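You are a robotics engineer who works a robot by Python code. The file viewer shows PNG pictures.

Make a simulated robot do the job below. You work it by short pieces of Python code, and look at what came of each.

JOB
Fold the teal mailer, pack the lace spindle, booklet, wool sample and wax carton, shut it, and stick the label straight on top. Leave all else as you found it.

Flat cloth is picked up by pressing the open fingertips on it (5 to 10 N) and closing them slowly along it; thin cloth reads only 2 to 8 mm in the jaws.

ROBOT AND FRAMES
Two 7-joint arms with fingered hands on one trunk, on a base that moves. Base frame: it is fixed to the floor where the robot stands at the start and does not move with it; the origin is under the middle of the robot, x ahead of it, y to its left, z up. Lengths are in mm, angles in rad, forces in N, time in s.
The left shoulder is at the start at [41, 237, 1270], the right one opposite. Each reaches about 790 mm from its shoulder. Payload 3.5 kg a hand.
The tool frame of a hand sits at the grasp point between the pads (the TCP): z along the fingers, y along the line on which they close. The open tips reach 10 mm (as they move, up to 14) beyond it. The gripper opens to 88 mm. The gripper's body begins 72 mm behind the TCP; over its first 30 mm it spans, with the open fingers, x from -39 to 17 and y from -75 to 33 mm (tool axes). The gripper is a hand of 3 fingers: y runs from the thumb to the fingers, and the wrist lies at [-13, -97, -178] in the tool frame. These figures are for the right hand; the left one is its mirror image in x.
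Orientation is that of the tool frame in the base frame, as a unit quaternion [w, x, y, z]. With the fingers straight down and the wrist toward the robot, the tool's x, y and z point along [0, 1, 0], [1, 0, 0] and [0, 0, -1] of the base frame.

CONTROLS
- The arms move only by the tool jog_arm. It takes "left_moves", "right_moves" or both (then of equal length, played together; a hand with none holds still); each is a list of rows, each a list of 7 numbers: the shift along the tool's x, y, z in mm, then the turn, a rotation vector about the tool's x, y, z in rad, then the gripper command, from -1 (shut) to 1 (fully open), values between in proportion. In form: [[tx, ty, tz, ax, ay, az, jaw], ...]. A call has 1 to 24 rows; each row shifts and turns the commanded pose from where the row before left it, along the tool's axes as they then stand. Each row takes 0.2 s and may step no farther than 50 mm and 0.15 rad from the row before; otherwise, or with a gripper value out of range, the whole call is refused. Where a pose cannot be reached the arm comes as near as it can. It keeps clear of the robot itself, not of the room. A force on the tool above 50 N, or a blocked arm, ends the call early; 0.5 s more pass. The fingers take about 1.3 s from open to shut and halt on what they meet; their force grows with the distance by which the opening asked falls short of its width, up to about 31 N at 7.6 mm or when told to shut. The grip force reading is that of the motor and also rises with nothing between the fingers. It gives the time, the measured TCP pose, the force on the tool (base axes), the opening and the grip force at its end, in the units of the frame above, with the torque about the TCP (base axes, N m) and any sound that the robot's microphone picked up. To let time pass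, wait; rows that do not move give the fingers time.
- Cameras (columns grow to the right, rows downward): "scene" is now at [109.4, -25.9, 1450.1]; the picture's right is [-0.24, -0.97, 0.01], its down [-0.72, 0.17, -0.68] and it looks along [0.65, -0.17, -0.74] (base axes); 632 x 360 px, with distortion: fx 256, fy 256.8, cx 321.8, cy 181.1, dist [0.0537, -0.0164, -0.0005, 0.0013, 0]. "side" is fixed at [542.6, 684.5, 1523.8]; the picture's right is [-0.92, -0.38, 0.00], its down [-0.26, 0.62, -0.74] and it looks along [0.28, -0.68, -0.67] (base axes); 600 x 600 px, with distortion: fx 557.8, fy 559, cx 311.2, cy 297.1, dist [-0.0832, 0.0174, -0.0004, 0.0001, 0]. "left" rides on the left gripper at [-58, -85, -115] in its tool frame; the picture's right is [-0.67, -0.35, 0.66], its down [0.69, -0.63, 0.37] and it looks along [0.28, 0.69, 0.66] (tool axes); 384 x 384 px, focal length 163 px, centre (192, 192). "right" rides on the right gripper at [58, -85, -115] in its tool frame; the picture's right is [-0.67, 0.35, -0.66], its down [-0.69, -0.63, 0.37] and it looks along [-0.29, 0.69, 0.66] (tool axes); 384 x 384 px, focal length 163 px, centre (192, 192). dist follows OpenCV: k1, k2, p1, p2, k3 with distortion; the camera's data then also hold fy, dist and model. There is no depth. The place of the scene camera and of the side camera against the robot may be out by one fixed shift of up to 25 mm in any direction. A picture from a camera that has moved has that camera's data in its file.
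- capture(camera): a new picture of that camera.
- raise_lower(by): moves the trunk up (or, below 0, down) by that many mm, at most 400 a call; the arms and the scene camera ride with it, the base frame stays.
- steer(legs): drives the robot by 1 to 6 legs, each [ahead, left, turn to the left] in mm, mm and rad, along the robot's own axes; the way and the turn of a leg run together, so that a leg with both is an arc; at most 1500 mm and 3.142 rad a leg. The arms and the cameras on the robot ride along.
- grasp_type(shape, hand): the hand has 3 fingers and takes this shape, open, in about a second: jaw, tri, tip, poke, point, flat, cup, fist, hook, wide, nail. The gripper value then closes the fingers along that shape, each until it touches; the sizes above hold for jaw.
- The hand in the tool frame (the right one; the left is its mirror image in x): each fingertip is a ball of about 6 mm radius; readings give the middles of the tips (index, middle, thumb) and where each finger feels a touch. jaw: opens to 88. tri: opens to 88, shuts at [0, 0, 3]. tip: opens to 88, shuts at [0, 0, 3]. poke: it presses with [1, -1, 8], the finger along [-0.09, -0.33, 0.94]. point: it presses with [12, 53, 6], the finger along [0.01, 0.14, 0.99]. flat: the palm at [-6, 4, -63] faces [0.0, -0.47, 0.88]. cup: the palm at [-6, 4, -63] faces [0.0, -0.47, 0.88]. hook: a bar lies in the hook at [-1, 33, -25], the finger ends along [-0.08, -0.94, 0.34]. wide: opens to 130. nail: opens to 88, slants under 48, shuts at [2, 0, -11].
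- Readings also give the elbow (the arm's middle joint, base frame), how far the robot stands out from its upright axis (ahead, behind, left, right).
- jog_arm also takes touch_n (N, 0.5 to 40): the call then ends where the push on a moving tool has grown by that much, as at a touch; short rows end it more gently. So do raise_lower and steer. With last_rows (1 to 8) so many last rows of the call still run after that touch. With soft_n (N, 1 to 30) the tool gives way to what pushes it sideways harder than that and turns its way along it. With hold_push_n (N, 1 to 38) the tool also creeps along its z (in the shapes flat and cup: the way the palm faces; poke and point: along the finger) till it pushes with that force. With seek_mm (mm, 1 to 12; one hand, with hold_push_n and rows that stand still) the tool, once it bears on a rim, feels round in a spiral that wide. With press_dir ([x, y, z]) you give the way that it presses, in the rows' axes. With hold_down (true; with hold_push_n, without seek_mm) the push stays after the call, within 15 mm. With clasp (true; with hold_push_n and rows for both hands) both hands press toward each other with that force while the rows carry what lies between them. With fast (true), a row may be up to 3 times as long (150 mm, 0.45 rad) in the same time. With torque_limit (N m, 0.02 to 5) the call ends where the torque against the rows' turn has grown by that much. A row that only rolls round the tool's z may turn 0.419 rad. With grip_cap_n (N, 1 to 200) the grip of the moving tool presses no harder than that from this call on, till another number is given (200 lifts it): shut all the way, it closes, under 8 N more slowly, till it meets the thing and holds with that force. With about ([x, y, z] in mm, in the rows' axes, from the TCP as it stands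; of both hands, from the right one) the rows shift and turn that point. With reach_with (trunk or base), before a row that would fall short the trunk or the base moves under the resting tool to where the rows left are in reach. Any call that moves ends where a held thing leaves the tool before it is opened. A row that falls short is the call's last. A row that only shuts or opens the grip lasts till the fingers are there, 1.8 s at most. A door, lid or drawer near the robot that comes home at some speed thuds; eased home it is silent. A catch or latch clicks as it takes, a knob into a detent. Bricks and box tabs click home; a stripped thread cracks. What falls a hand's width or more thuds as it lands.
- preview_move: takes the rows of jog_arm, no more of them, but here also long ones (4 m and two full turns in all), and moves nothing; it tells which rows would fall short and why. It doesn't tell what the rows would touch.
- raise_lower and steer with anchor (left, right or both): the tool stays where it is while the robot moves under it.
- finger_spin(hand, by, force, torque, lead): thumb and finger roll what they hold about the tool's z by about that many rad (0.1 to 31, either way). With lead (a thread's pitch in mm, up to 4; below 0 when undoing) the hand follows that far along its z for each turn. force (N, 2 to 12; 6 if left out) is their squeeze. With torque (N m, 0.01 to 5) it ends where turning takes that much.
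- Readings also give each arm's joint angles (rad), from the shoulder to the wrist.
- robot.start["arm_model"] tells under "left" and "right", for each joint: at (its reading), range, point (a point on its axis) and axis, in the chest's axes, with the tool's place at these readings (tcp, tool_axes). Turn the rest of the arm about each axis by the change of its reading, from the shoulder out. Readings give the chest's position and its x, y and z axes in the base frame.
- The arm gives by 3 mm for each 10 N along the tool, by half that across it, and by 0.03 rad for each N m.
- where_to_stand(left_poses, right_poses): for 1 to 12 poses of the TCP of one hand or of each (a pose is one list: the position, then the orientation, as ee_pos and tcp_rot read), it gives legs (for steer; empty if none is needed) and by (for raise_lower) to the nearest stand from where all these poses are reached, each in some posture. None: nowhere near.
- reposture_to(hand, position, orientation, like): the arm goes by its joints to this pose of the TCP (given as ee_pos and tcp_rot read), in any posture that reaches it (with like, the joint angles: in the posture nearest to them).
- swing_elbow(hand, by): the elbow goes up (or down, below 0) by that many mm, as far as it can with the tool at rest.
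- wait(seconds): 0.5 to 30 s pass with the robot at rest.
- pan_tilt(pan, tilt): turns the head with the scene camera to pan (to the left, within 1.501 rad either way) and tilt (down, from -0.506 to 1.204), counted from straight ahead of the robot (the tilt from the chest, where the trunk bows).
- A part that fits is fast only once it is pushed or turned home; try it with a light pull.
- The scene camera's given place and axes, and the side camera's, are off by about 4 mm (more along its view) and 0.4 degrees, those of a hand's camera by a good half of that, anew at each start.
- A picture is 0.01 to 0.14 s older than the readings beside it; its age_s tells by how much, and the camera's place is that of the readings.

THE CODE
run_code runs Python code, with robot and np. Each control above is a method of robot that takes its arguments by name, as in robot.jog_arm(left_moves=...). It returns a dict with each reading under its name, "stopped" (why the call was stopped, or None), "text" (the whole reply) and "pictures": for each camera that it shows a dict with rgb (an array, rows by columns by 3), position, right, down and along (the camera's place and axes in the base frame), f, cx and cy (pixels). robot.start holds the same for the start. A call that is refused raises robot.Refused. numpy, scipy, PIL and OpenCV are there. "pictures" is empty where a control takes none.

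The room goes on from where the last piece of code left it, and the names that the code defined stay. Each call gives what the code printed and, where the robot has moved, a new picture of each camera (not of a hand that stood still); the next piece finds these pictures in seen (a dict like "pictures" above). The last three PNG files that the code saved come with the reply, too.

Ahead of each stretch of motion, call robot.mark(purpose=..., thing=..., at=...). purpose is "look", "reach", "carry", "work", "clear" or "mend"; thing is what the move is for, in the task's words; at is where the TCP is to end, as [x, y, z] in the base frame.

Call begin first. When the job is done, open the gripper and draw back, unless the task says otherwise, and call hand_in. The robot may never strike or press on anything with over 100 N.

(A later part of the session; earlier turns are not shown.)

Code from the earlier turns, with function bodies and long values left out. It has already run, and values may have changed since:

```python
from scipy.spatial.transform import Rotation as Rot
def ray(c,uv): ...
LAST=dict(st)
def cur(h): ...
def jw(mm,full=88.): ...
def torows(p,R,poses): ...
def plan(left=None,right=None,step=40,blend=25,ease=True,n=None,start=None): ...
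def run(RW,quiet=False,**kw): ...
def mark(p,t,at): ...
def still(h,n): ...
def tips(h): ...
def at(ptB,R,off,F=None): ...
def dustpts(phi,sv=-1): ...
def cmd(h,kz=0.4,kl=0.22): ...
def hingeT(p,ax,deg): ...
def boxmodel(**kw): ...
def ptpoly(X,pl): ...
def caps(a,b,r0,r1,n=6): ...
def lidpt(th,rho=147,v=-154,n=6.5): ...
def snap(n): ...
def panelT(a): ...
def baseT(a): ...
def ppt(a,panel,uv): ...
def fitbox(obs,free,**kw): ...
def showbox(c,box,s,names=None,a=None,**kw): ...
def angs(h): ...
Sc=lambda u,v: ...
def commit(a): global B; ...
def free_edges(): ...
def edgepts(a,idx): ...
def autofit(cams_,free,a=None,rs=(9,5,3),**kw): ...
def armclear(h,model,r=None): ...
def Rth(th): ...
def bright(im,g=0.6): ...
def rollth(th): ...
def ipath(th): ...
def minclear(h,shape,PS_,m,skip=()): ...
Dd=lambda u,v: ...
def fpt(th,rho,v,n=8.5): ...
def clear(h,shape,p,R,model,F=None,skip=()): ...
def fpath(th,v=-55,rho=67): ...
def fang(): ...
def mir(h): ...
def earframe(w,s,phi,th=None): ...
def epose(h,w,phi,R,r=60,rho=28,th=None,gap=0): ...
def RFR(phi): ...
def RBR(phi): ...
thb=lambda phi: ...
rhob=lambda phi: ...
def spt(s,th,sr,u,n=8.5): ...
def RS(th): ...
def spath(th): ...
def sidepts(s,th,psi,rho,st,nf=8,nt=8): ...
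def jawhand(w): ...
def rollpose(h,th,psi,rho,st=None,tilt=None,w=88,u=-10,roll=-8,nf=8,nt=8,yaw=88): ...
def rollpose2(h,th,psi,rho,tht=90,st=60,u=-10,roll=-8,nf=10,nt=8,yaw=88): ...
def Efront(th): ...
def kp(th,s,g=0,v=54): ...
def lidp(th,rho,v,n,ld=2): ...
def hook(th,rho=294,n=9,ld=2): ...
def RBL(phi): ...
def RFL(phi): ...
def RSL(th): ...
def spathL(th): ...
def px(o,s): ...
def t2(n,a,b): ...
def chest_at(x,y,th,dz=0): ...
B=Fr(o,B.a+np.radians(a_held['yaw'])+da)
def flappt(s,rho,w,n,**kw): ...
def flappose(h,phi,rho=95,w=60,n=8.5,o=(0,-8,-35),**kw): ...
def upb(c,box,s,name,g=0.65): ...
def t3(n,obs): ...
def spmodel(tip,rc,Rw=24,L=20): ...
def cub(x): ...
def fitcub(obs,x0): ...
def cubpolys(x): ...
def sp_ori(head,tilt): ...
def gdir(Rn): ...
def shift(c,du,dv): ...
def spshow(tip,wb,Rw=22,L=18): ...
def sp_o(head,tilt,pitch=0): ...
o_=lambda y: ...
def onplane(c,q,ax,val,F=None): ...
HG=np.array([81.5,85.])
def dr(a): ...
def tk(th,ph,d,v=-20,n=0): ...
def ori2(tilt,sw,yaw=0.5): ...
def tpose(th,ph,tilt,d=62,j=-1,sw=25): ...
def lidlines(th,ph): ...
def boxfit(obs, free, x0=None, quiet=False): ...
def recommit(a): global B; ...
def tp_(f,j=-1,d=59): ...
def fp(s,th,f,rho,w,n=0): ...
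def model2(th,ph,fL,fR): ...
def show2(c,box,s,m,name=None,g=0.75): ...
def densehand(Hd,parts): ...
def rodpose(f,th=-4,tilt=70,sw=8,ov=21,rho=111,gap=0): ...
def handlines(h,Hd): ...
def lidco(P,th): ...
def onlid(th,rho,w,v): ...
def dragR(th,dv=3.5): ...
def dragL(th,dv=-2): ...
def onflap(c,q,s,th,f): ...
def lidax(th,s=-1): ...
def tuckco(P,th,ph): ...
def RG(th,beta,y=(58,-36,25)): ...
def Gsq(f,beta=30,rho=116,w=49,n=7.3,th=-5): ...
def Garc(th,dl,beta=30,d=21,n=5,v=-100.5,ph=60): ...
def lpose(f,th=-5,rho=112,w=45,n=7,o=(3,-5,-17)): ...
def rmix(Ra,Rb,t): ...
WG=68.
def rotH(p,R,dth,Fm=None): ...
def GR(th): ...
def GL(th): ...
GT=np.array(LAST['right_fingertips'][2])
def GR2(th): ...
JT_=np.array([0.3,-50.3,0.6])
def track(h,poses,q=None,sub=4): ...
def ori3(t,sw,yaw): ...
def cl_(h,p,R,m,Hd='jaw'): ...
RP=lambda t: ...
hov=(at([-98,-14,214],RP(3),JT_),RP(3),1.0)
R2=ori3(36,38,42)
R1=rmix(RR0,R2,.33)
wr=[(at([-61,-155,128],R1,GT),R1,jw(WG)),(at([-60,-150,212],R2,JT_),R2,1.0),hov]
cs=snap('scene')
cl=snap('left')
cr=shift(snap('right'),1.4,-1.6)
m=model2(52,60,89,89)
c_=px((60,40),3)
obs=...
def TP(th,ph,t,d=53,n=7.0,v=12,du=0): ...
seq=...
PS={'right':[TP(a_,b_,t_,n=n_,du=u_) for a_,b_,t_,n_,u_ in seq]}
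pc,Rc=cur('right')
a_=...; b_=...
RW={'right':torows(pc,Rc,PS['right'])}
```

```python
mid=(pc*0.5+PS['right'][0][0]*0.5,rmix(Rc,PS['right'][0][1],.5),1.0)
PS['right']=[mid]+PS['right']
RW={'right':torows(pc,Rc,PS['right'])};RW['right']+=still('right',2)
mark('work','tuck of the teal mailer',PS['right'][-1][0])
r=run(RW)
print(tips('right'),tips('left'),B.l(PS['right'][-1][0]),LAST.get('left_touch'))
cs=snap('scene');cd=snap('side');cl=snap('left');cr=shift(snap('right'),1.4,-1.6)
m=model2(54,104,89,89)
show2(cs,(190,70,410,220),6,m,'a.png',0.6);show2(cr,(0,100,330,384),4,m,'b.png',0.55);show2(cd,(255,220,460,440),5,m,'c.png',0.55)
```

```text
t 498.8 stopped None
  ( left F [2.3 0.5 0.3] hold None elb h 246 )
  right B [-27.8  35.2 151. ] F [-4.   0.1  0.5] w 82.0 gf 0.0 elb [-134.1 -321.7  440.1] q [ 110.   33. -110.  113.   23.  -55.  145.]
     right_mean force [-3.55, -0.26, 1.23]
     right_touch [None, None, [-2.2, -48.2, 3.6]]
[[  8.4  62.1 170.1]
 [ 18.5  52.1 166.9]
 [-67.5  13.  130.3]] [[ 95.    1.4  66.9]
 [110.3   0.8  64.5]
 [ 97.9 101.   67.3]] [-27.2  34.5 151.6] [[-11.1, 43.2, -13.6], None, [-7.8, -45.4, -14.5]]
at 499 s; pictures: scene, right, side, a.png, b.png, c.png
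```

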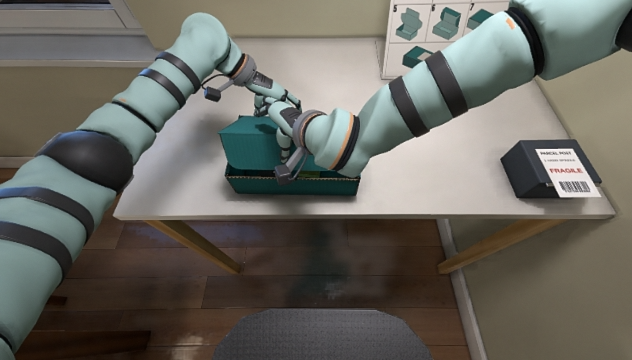

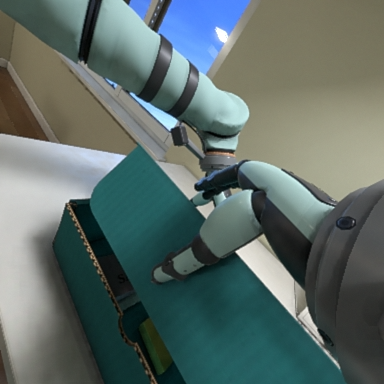

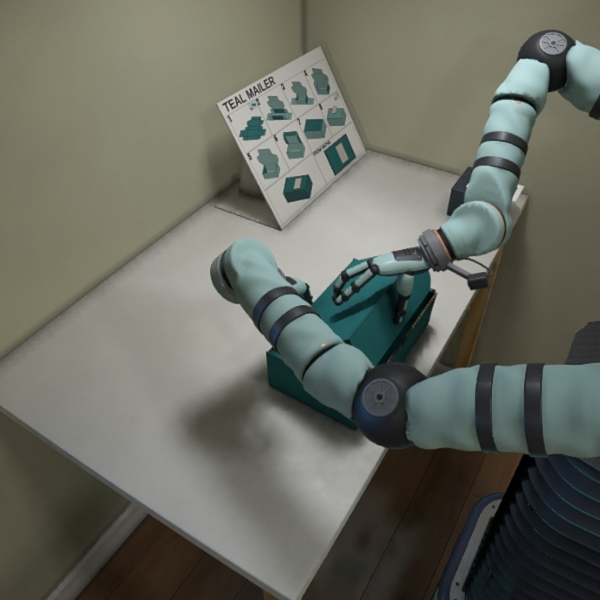

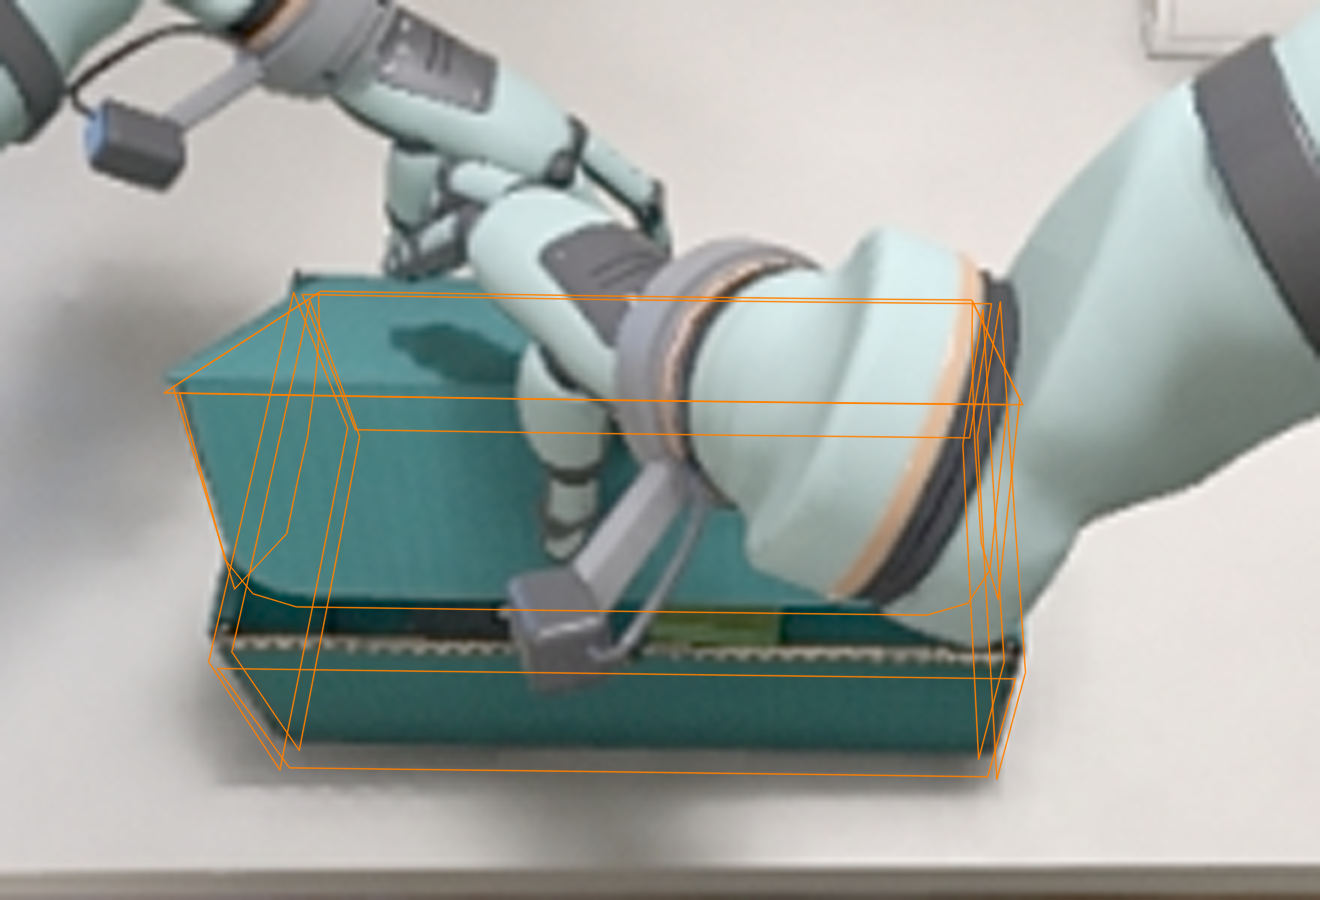

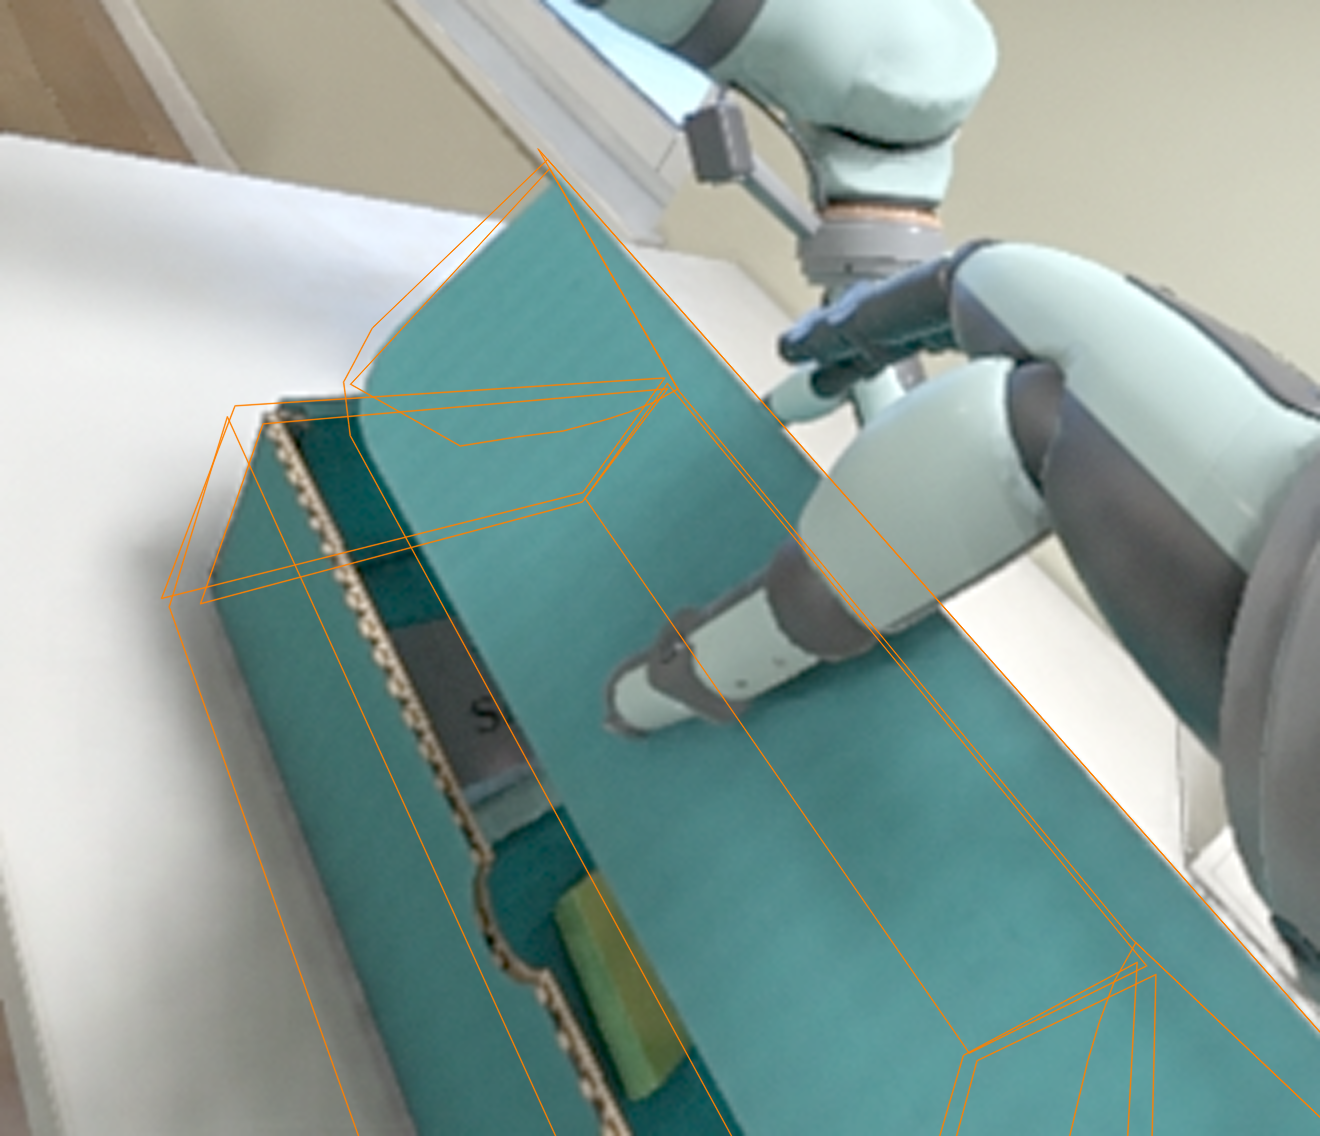

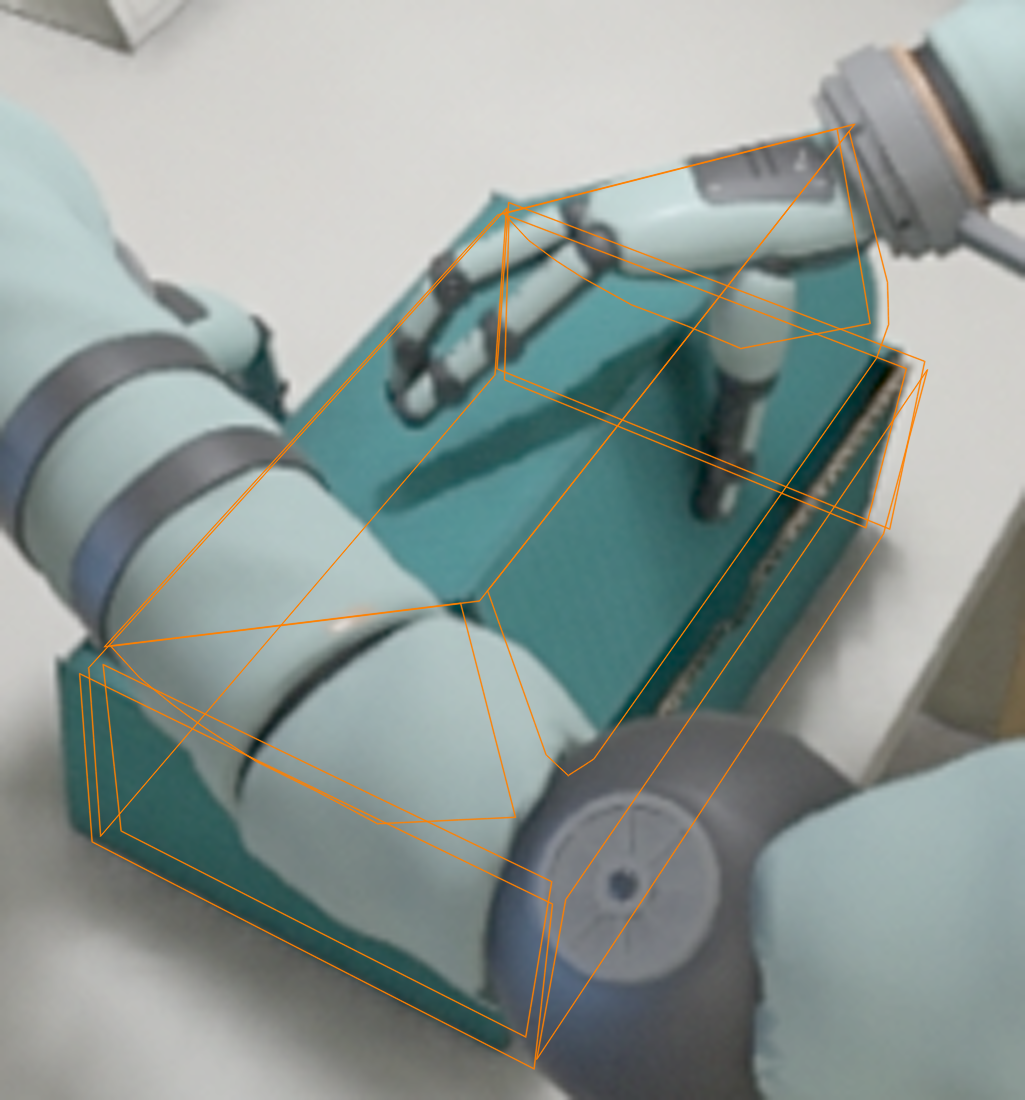

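```python
a_=px((190,70),6);b_=px((0,100),4);c_=px((255,220),5);d_=px((60,40),3)
upb(cl,(60,40,384,384),3,'a.png',0.55)
obs=[(cs,'lidL',a_(166,375)),(cs,'backL',a_(298,273)),(cs,'botL',a_(281,741)),(cs,'botR',a_(994,751)),(cs,'frontL',a_(218,641)),(cs,'frontR',a_(1015,657)),(cs,'tuckL',a_(250,580)),
     (cr,'lidL',b_(550,173)),(cr,'tuckL',b_(362,408)),(cr,'frontL',b_(270,417)),(cr,'botL',b_(210,577)),
     (cd,'backL',c_(60,660)),(cd,'backR',c_(496,195)),(cd,'frontR',c_(903,357)),(cd,'botL',c_(512,1047)),(cd,'botBL',c_(76,828))]
a=boxfit(obs,['du','dv','yaw','th','ph'],dict(th=54,ph=100,fL=89,fR=89))
a2=boxfit(obs,['du','dv','yaw','pitch','th','ph'],dict(th=54,ph=100,fL=89,fR=89))
# tip edge and wall edge from the right camera and the scene camera
def edgefit(pairs_):
    rows=[];rhs=[]
    for c,q in pairs_:
        d=np.array(ray(c,q)).reshape(-1,3)[-1]@B.R;o=B.l(np.array(c['position']))
        n=np.array([d[2],-d[0]]);n/=np.linalg.norm(n);rows.append(n);rhs.append(n@o[[0,2]])
    return np.linalg.lstsq(np.array(rows),np.array(rhs),rcond=None)[0]
print('tip',edgefit([(cr,b_(545,765)),(cr,b_(630,935)),(cs,a_(450,598)),(cs,a_(730,604)),(cd,c_(740,545)),(cd,c_(660,660))]))
print('wall',edgefit([(cr,b_(440,745)),(cr,b_(575,1050)),(cs,a_(450,646)),(cs,a_(730,653)),(cd,c_(775,560)),(cd,c_(690,675))]))
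```

```text
{'du': 9.4, 'dv': -0.3, 'yaw': -0.3, 'th': 56.3, 'ph': 102.0} res [2.5 0.8 1.3 1.4 0.9 0.3 1.5 0.2 3.9 1.1 3.7 1.9 1.6 0.9 2.3 2. ]
{'du': 8.5, 'dv': -0.3, 'yaw': -0.3, 'pitch': 0.5, 'th': 56.7, 'ph': 102.1} res [2.5 0.8 1.2 1.5 0.7 0.4 1.5 0.2 3.9 2.  3.6 1.9 1.5 0.5 1.8 1.7]
tip [-76.8 112.6]
wall [-81.2  91.3]
at 499 s; pictures: a.png
```

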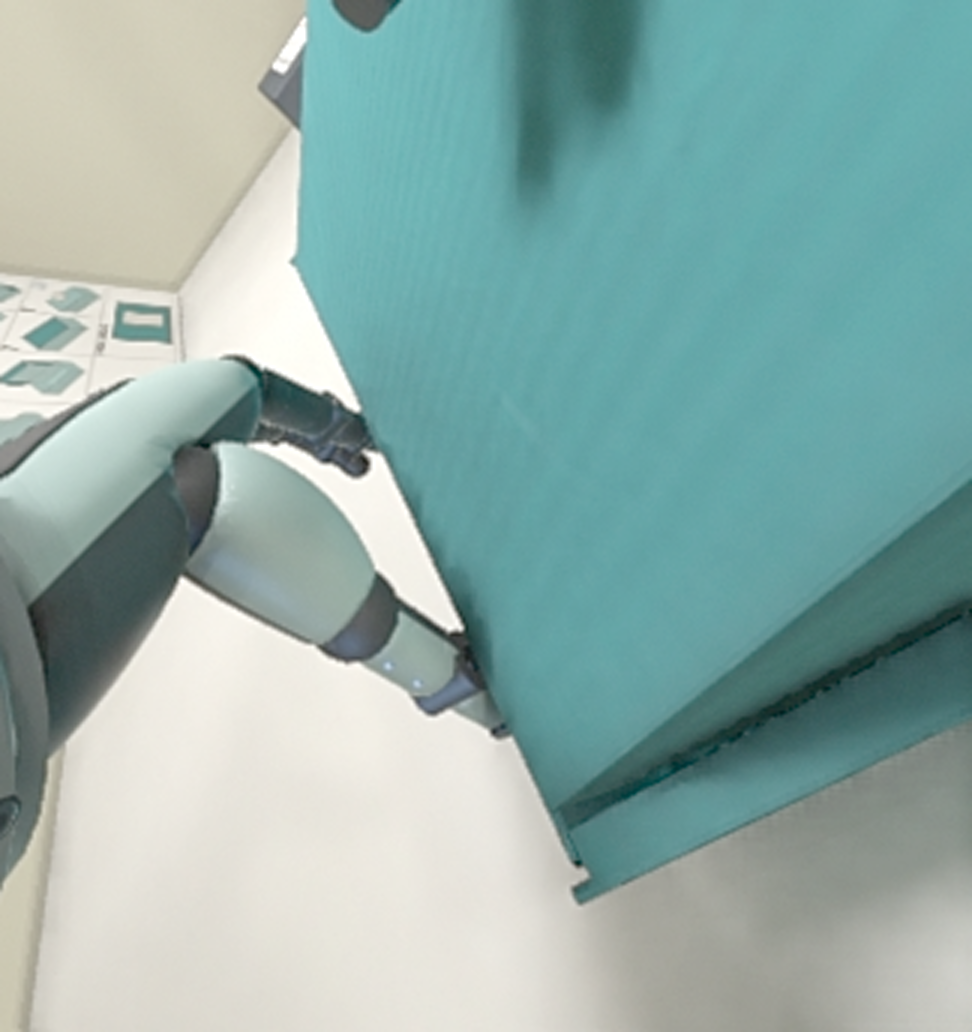

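```python
recommit(dict(du=8.5,dv=-0.3,yaw=-0.3))
tT=tips('right')[2];offT=np.array(LAST['right_fingertips'][2]);print(tT,tips('left'))
rad0=np.hypot(tT[0]-HG[0],tT[2]-HG[1]);an0=np.degrees(np.arctan2(tT[2]-HG[1],HG[0]-tT[0]));print(rad0,an0)
Rc=cur('right')[1]
def TQ(dan,drad,dt):
    an=np.radians(an0-dan);rad=rad0-drad;R=B.R@Rot.from_euler('y',-dt,degrees=True).as_matrix()@B.R.T@Rc
    return at([HG[0]-rad*np.cos(an),tT[1],HG[1]+rad*np.sin(an)],R,offT),R,1.0
seq=[(0.3,2.5,0.5),(1.5,4.2,1.3),(3.5,4.4,2.5),(6,4.4,4),(8.5,4.4,5.5),(10.7,4.4,6.7),(12,4.4,7.5)]
PS={'right':[TQ(*s_) for s_ in seq]}
print(clear('right','jaw',*PS['right'][-1][:2],model2(68,105,89,89)),B.l(PS['right'][-1][0]+PS['right'][-1][1]@offT))
RW={'right':torows(*cur('right'),PS['right'])};RW['right']+=still('right',2)
mark('work','tuck of the teal mailer',PS['right'][-1][0])
r=run(RW,touch_n=7)
print(tips('right'),tips('left'),B.l(PS['right'][-1][0]),LAST.get('left_touch'))
cs=snap('scene');cd=snap('side');cl=snap('left');cr=shift(snap('right'),1.4,-1.6)
m=model2(68,105,89,89)
upb(cs,(190,70,410,220),6,'a.png',0.6);upb(cr,(0,100,330,384),4,'b.png',0.55);upb(cd,(255,220,460,440),5,'c.png',0.55)
```

```text
frame in table [-47.4 -45.3   0. ] -1.5
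[-76.1  12.9 130.3] [[ 86.5   2.2  66.9]
 [101.8   1.6  64.5]
 [ 88.9 101.8  67.3]]
163.96892782792852 16.02974357564944
{'palm': '20 lid', 'wrist': '26 lid', 'cam': '87 lid', 'index': '15 lid', 'middle': '16 lid', 'thumb': '-3 tuck'} [-77.7  12.9  96.2]
t 501.2 stopped None
  ( left F [ 2.8 -0.8  0.1] hold None elb h 249 )
  right B [-41.7  34.8 121. ] F [-1.8 -0.6  2.6] w 78.5 gf 0.1 elb [-133.4 -317.7  400.7] q [ 102.   30. -111.  113.   15.  -67.  147.]
     right_mean force [-2.37, 0.15, 1.92]
     right_touch [None, None, [-3.3, -44.4, 4.1]]
[[ -7.7  62.9 145.4]
 [  2.1  52.  142.8]
 [-75.9  13.6  96.5]] [[ 85.6   2.6  65.6]
 [100.9   2.1  63.2]
 [ 86.6 102.6  65. ]] [-41.1  35.3 121.9] [[-10.4, 41.9, -11.9], None, None]
at 502 s; pictures: scene, right, side, a.png, b.png, c.png
```

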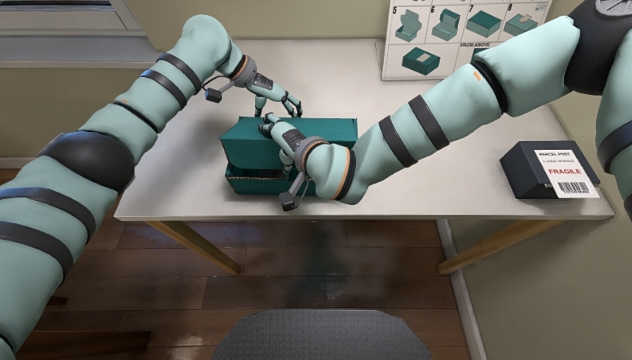

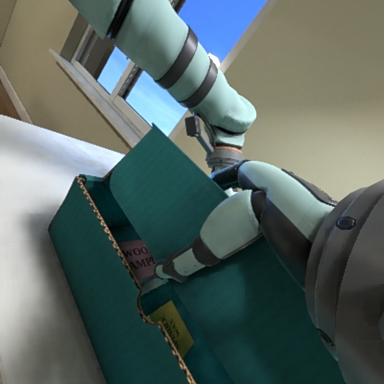

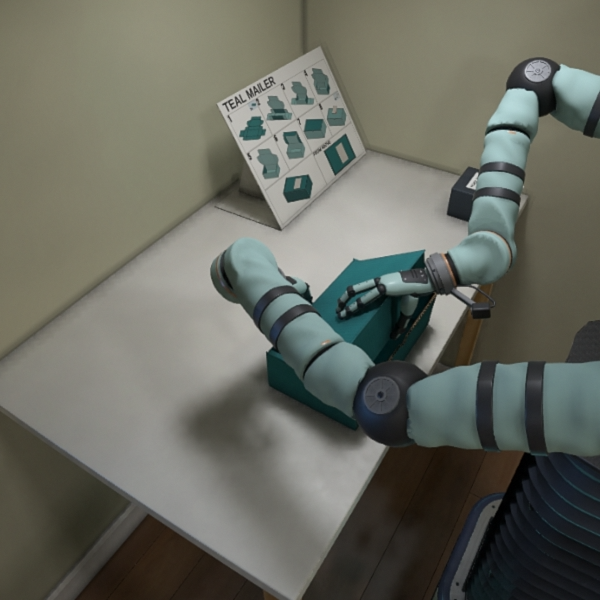

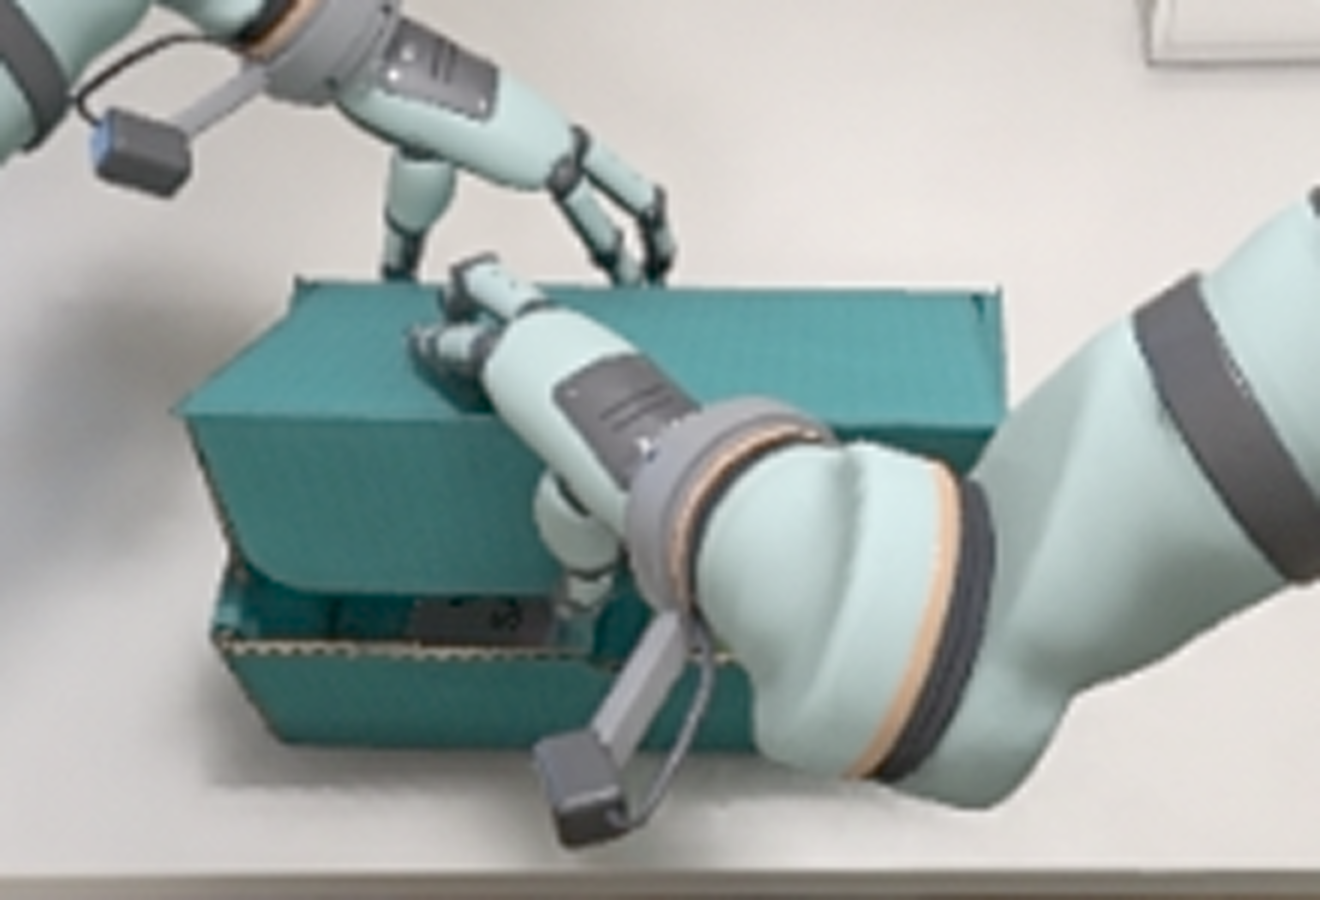

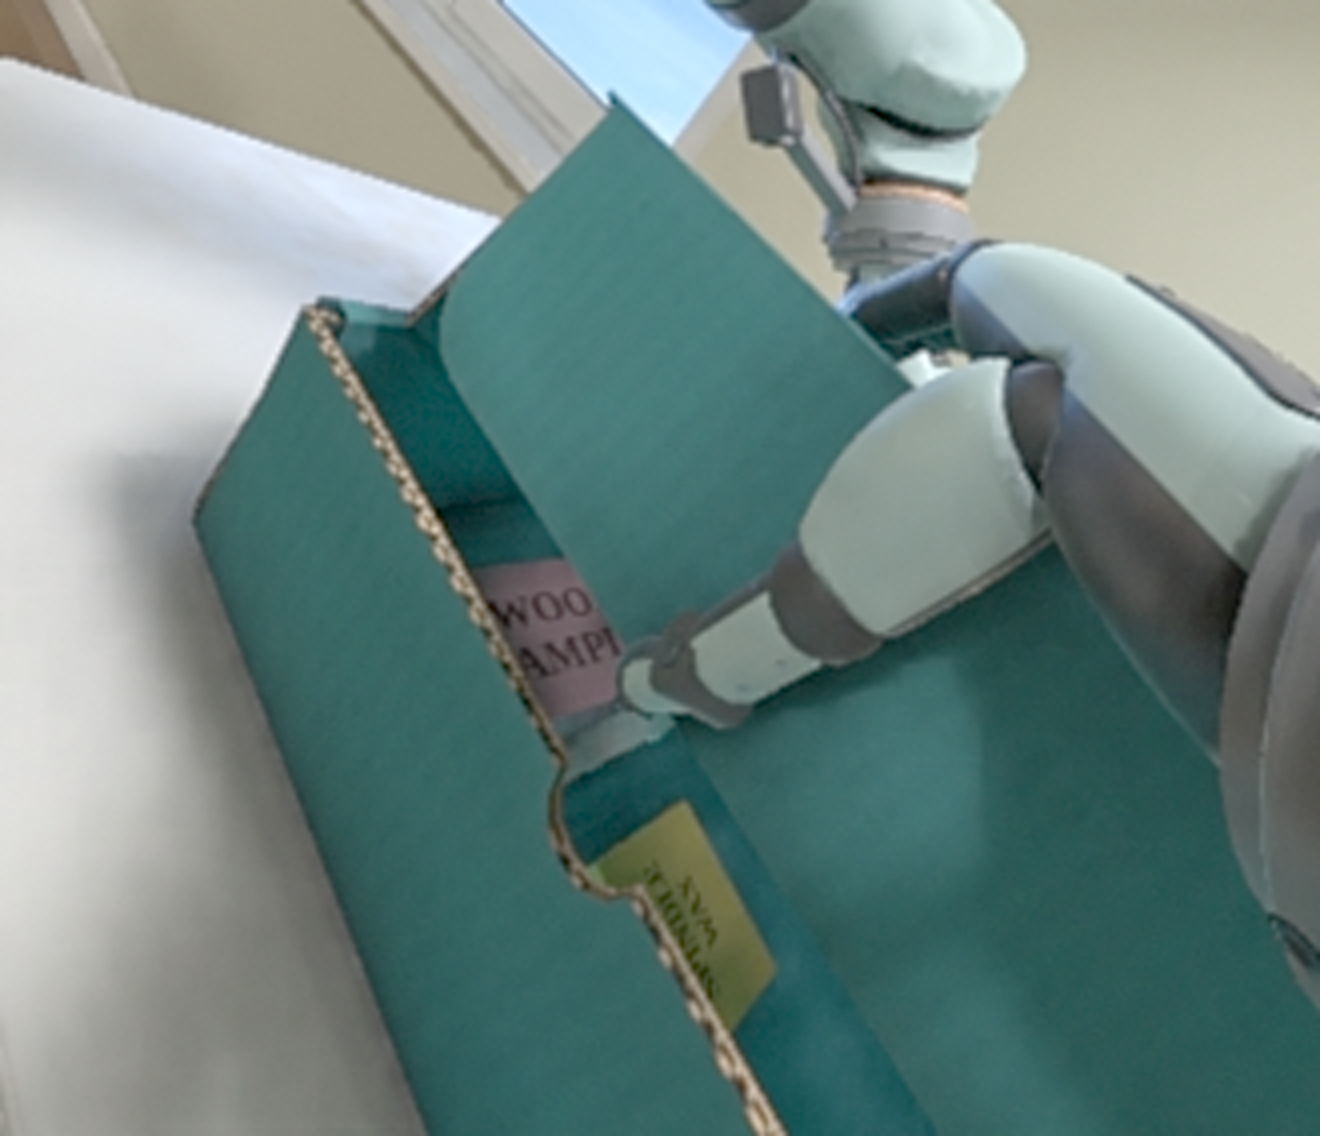

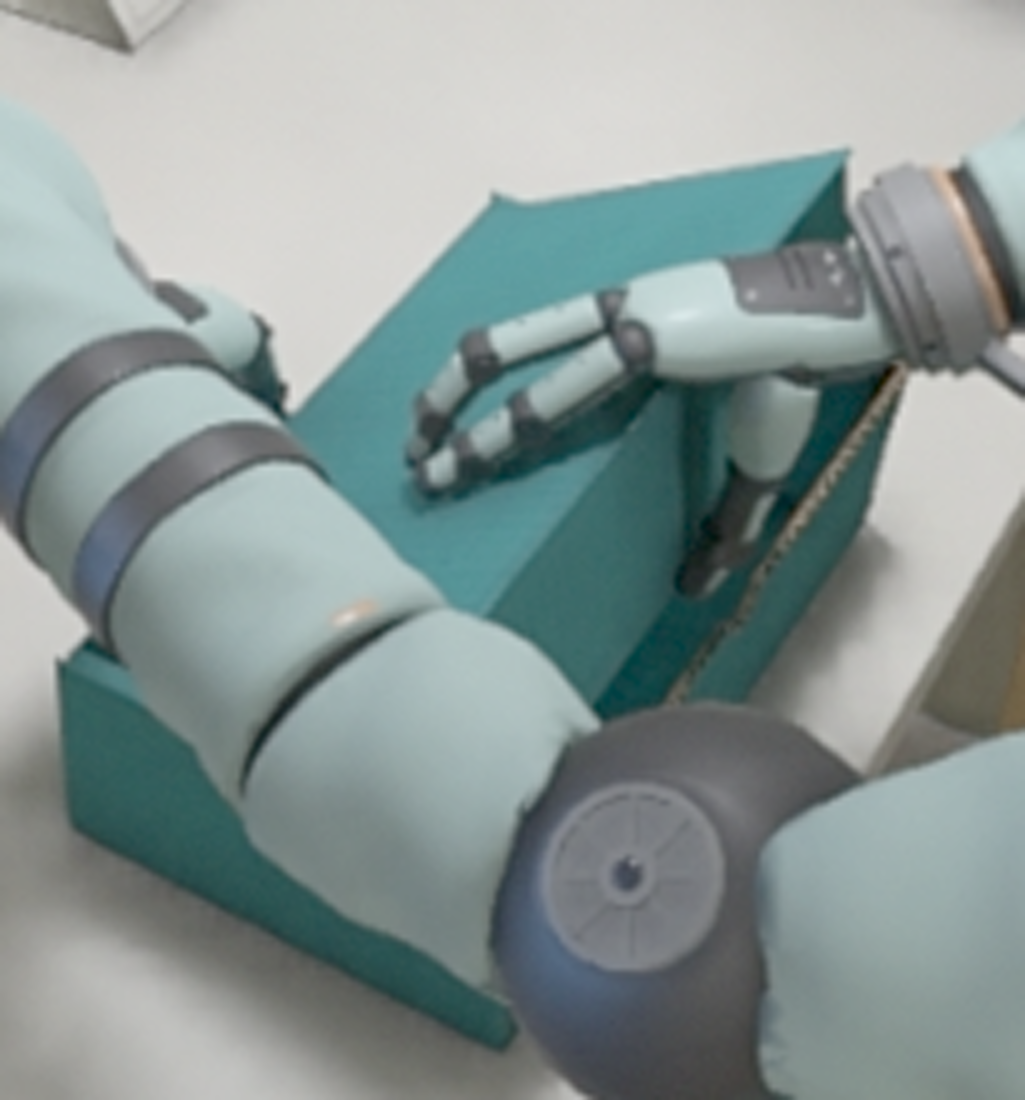

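```python
a_=px((190,70),6);b_=px((0,100),4);c_=px((255,220),5)
obs=[(cs,'lidL',a_(170,410)),(cs,'backL',a_(298,279)),(cs,'backR',a_(998,289)),(cs,'botL',a_(283,742)),(cs,'frontL',a_(218,645)),(cs,'tuckL',a_(262,575)),
     (cr,'lidL',b_(613,93)),(cr,'tuckL',b_(443,340)),(cr,'frontL',b_(310,315)),(cr,'botL',b_(194,519)),
     (cd,'backL',c_(60,662)),(cd,'backR',c_(494,194)),(cd,'lidR',c_(849,149)),(cd,'botL',c_(505,1050)),(cd,'botBL',c_(76,828))]
a=boxfit(obs,['du','dv','yaw','th','ph'],dict(th=60,ph=110,fL=89,fR=89))
tp=tips('right');print(tp,LAST['right_fingertips'],tuckco(tp[2],a['th'],a['ph']),lidco(tp[0],a['th']),lidco(tp[1],a['th']))
FT=np.array(LAST['right_fingertips']);pc,Rc=cur('right')
print(np.degrees(Rot.from_matrix(Rc.T@ori3(21.5,24,30)).magnitude()))
def thfrom(P,n=7.3):
    d=np.array([HG[0]-P[0],P[2]-HG[1]]);return 90-np.degrees(np.arctan2(d[1],d[0]))+np.degrees(np.arcsin(n/np.linalg.norm(d)))
def phfrom(P,th,n=7.0):
    from scipy.optimize import brentq
    return brentq(lambda ph:(np.array([P[0],P[2]])-HG-159*dr(th))@dr(th+ph-90)-n,70,140)
def TR(k):
    R=ori3(21.5-2.5*k,24-13*k,30+20*k);return at(tp[2]+[-2.0*k,0,1.5*min(1,3*k)],R,FT[2]),R,1.0
for k in (0,.25,.5,.75,1):
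    p,R,_=TR(k);P=B.l(p+FT@R.T);th=max(thfrom(P[0]),thfrom(P[1]));ph=phfrom(P[2],th)
    print(k,P[0],'th %.1f ph %.1f'%(th,ph),tuckco(P[2],th,ph),'tip',tk(th,ph,77)[[0,2]],clear('right','jaw',p,R,model2(th,ph,89,89)))
print(track('right',[TR(k) for k in np.linspace(0,1,6)])[0][-1])
```

```text
{'du': 0.5, 'dv': 0.2, 'yaw': -0.3, 'th': 59.1, 'ph': 112.0} res [2.2 1.3 0.4 1.5 1.  2.2 0.3 4.1 2.3 2.6 2.5 0.6 0.8 1.5 2. ]
[[ -7.7  62.9 145.4]
 [  2.1  52.  142.8]
 [-75.9  13.6  96.5]] [[5.1, 50.1, 1.6], [-9.7, 50.8, 2.7], [0.4, -47.1, 1.0]] (np.float64(72.6), np.float64(9.9), np.float64(13.6)) (np.float64(107.55348319466495), np.float64(-6.0162604987015555)) (np.float64(97.81428791929943), np.float64(-8.742613168806805))
0.6302961417801979
0 [ -7.4  62.  146. ] th 59.4 ph 109.7 (np.float64(71.9), np.float64(7.0), np.float64(13.6)) tip [-70.   90.2] {'palm': '3 tuck', 'wrist': '23 tuck', 'cam': '88 tuck', 'index': '-2 lid', 'middle': '1 lid', 'thumb': '1 tuck'}
0.25 [-11.8  69.6 144.3] th 61.4 ph 108.6 (np.float64(65.8), np.float64(7.0), np.float64(13.6)) tip [-71.5  85.4] {'palm': '9 lid', 'wrist': '25 tuck', 'cam': '89 lid', 'index': '-2 lid', 'middle': '2 lid', 'thumb': '1 tuck'}
0.5 [-16.6  76.8 140.9] th 64.0 ph 107.6 (np.float64(58.2), np.float64(7.0), np.float64(13.6)) tip [-72.7  78.5] {'palm': '16 lid', 'wrist': '27 lid', 'cam': '89 tuck', 'index': '-1 lid', 'middle': '3 lid', 'thumb': '1 tuck'}
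0.75 [-21.5  83.6 136.2] th 67.2 ph 106.6 (np.float64(49.5), np.float64(7.0), np.float64(13.6)) tip [-73.4  70. ] {'palm': '24 lid', 'wrist': '32 tuck', 'cam': '91 lid', 'index': '-1 lid', 'middle': '3 lid', 'thumb': '1 tuck'}
1 [-26.8  89.8 130.6] th 70.7 ph 105.9 (np.float64(39.9), np.float64(7.0), np.float64(13.6)) tip [-73.1  60.6] {'palm': '32 lid', 'wrist': '40 lid', 'cam': '94 lid', 'index': '-1 lid', 'middle': '4 lid', 'thumb': '0 tuck'}
(np.float64(0.001628110632550986), array([ 115.,   23., -119.,  109.,   21.,  -51.,  132.]), array([-144.5, -263.6,  457. ]), array([-153.1,  -66.2,  248.4]))
at 502 s; pictures: none, as the robot has not moved
```

```python
PS={'right':[TR(k) for k in (0.1,0.25,0.42,0.6,0.77,0.92,1.0)]}
RW={'right':torows(*cur('right'),PS['right'])};RW['right']+=still('right',2)
mark('work','lid of the teal mailer',PS['right'][-1][0])
r=run(RW,touch_n=9)
print(tips('right'),tips('left'),B.l(PS['right'][-1][0]),LAST.get('left_touch'))
cs=snap('scene');cd=snap('side');cl=snap('left');cr=shift(snap('right'),1.4,-1.6)
upb(cs,(190,70,410,220),6,'a.png',0.6);upb(cr,(0,100,330,384),4,'b.png',0.55);upb(cd,(255,220,460,440),5,'c.png',0.55)
```

```text
t 504.2 stopped None
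  ( left F [1.4 1.2 0.4] hold None elb h 247 )
  right B [-50.   49.7 117.5] F [ 0.5 -0.7  2.3] w 75.4 gf 0.1 elb [-144.9 -268.3  454.2] q [ 115.   23. -118.  110.   21.  -52.  132.]
     right_mean force [-0.09, -1.48, 2.88]
     right_touch [[7.2, 48.2, 4.1], None, [-2.4, -43.9, 3.2]]
[[-25.8  91.  132.8]
 [-13.2  81.8 134.6]
 [-78.   15.5 100.2]] [[ 86.6   0.8  66.6]
 [102.3   2.2  63.5]
 [ 89.  101.9  66.1]] [-51.5  48.6 115.4] [[-12.8, 45.0, -12.2], None, None]
at 505 s; pictures: scene, right, side, a.png, b.png, c.png
```

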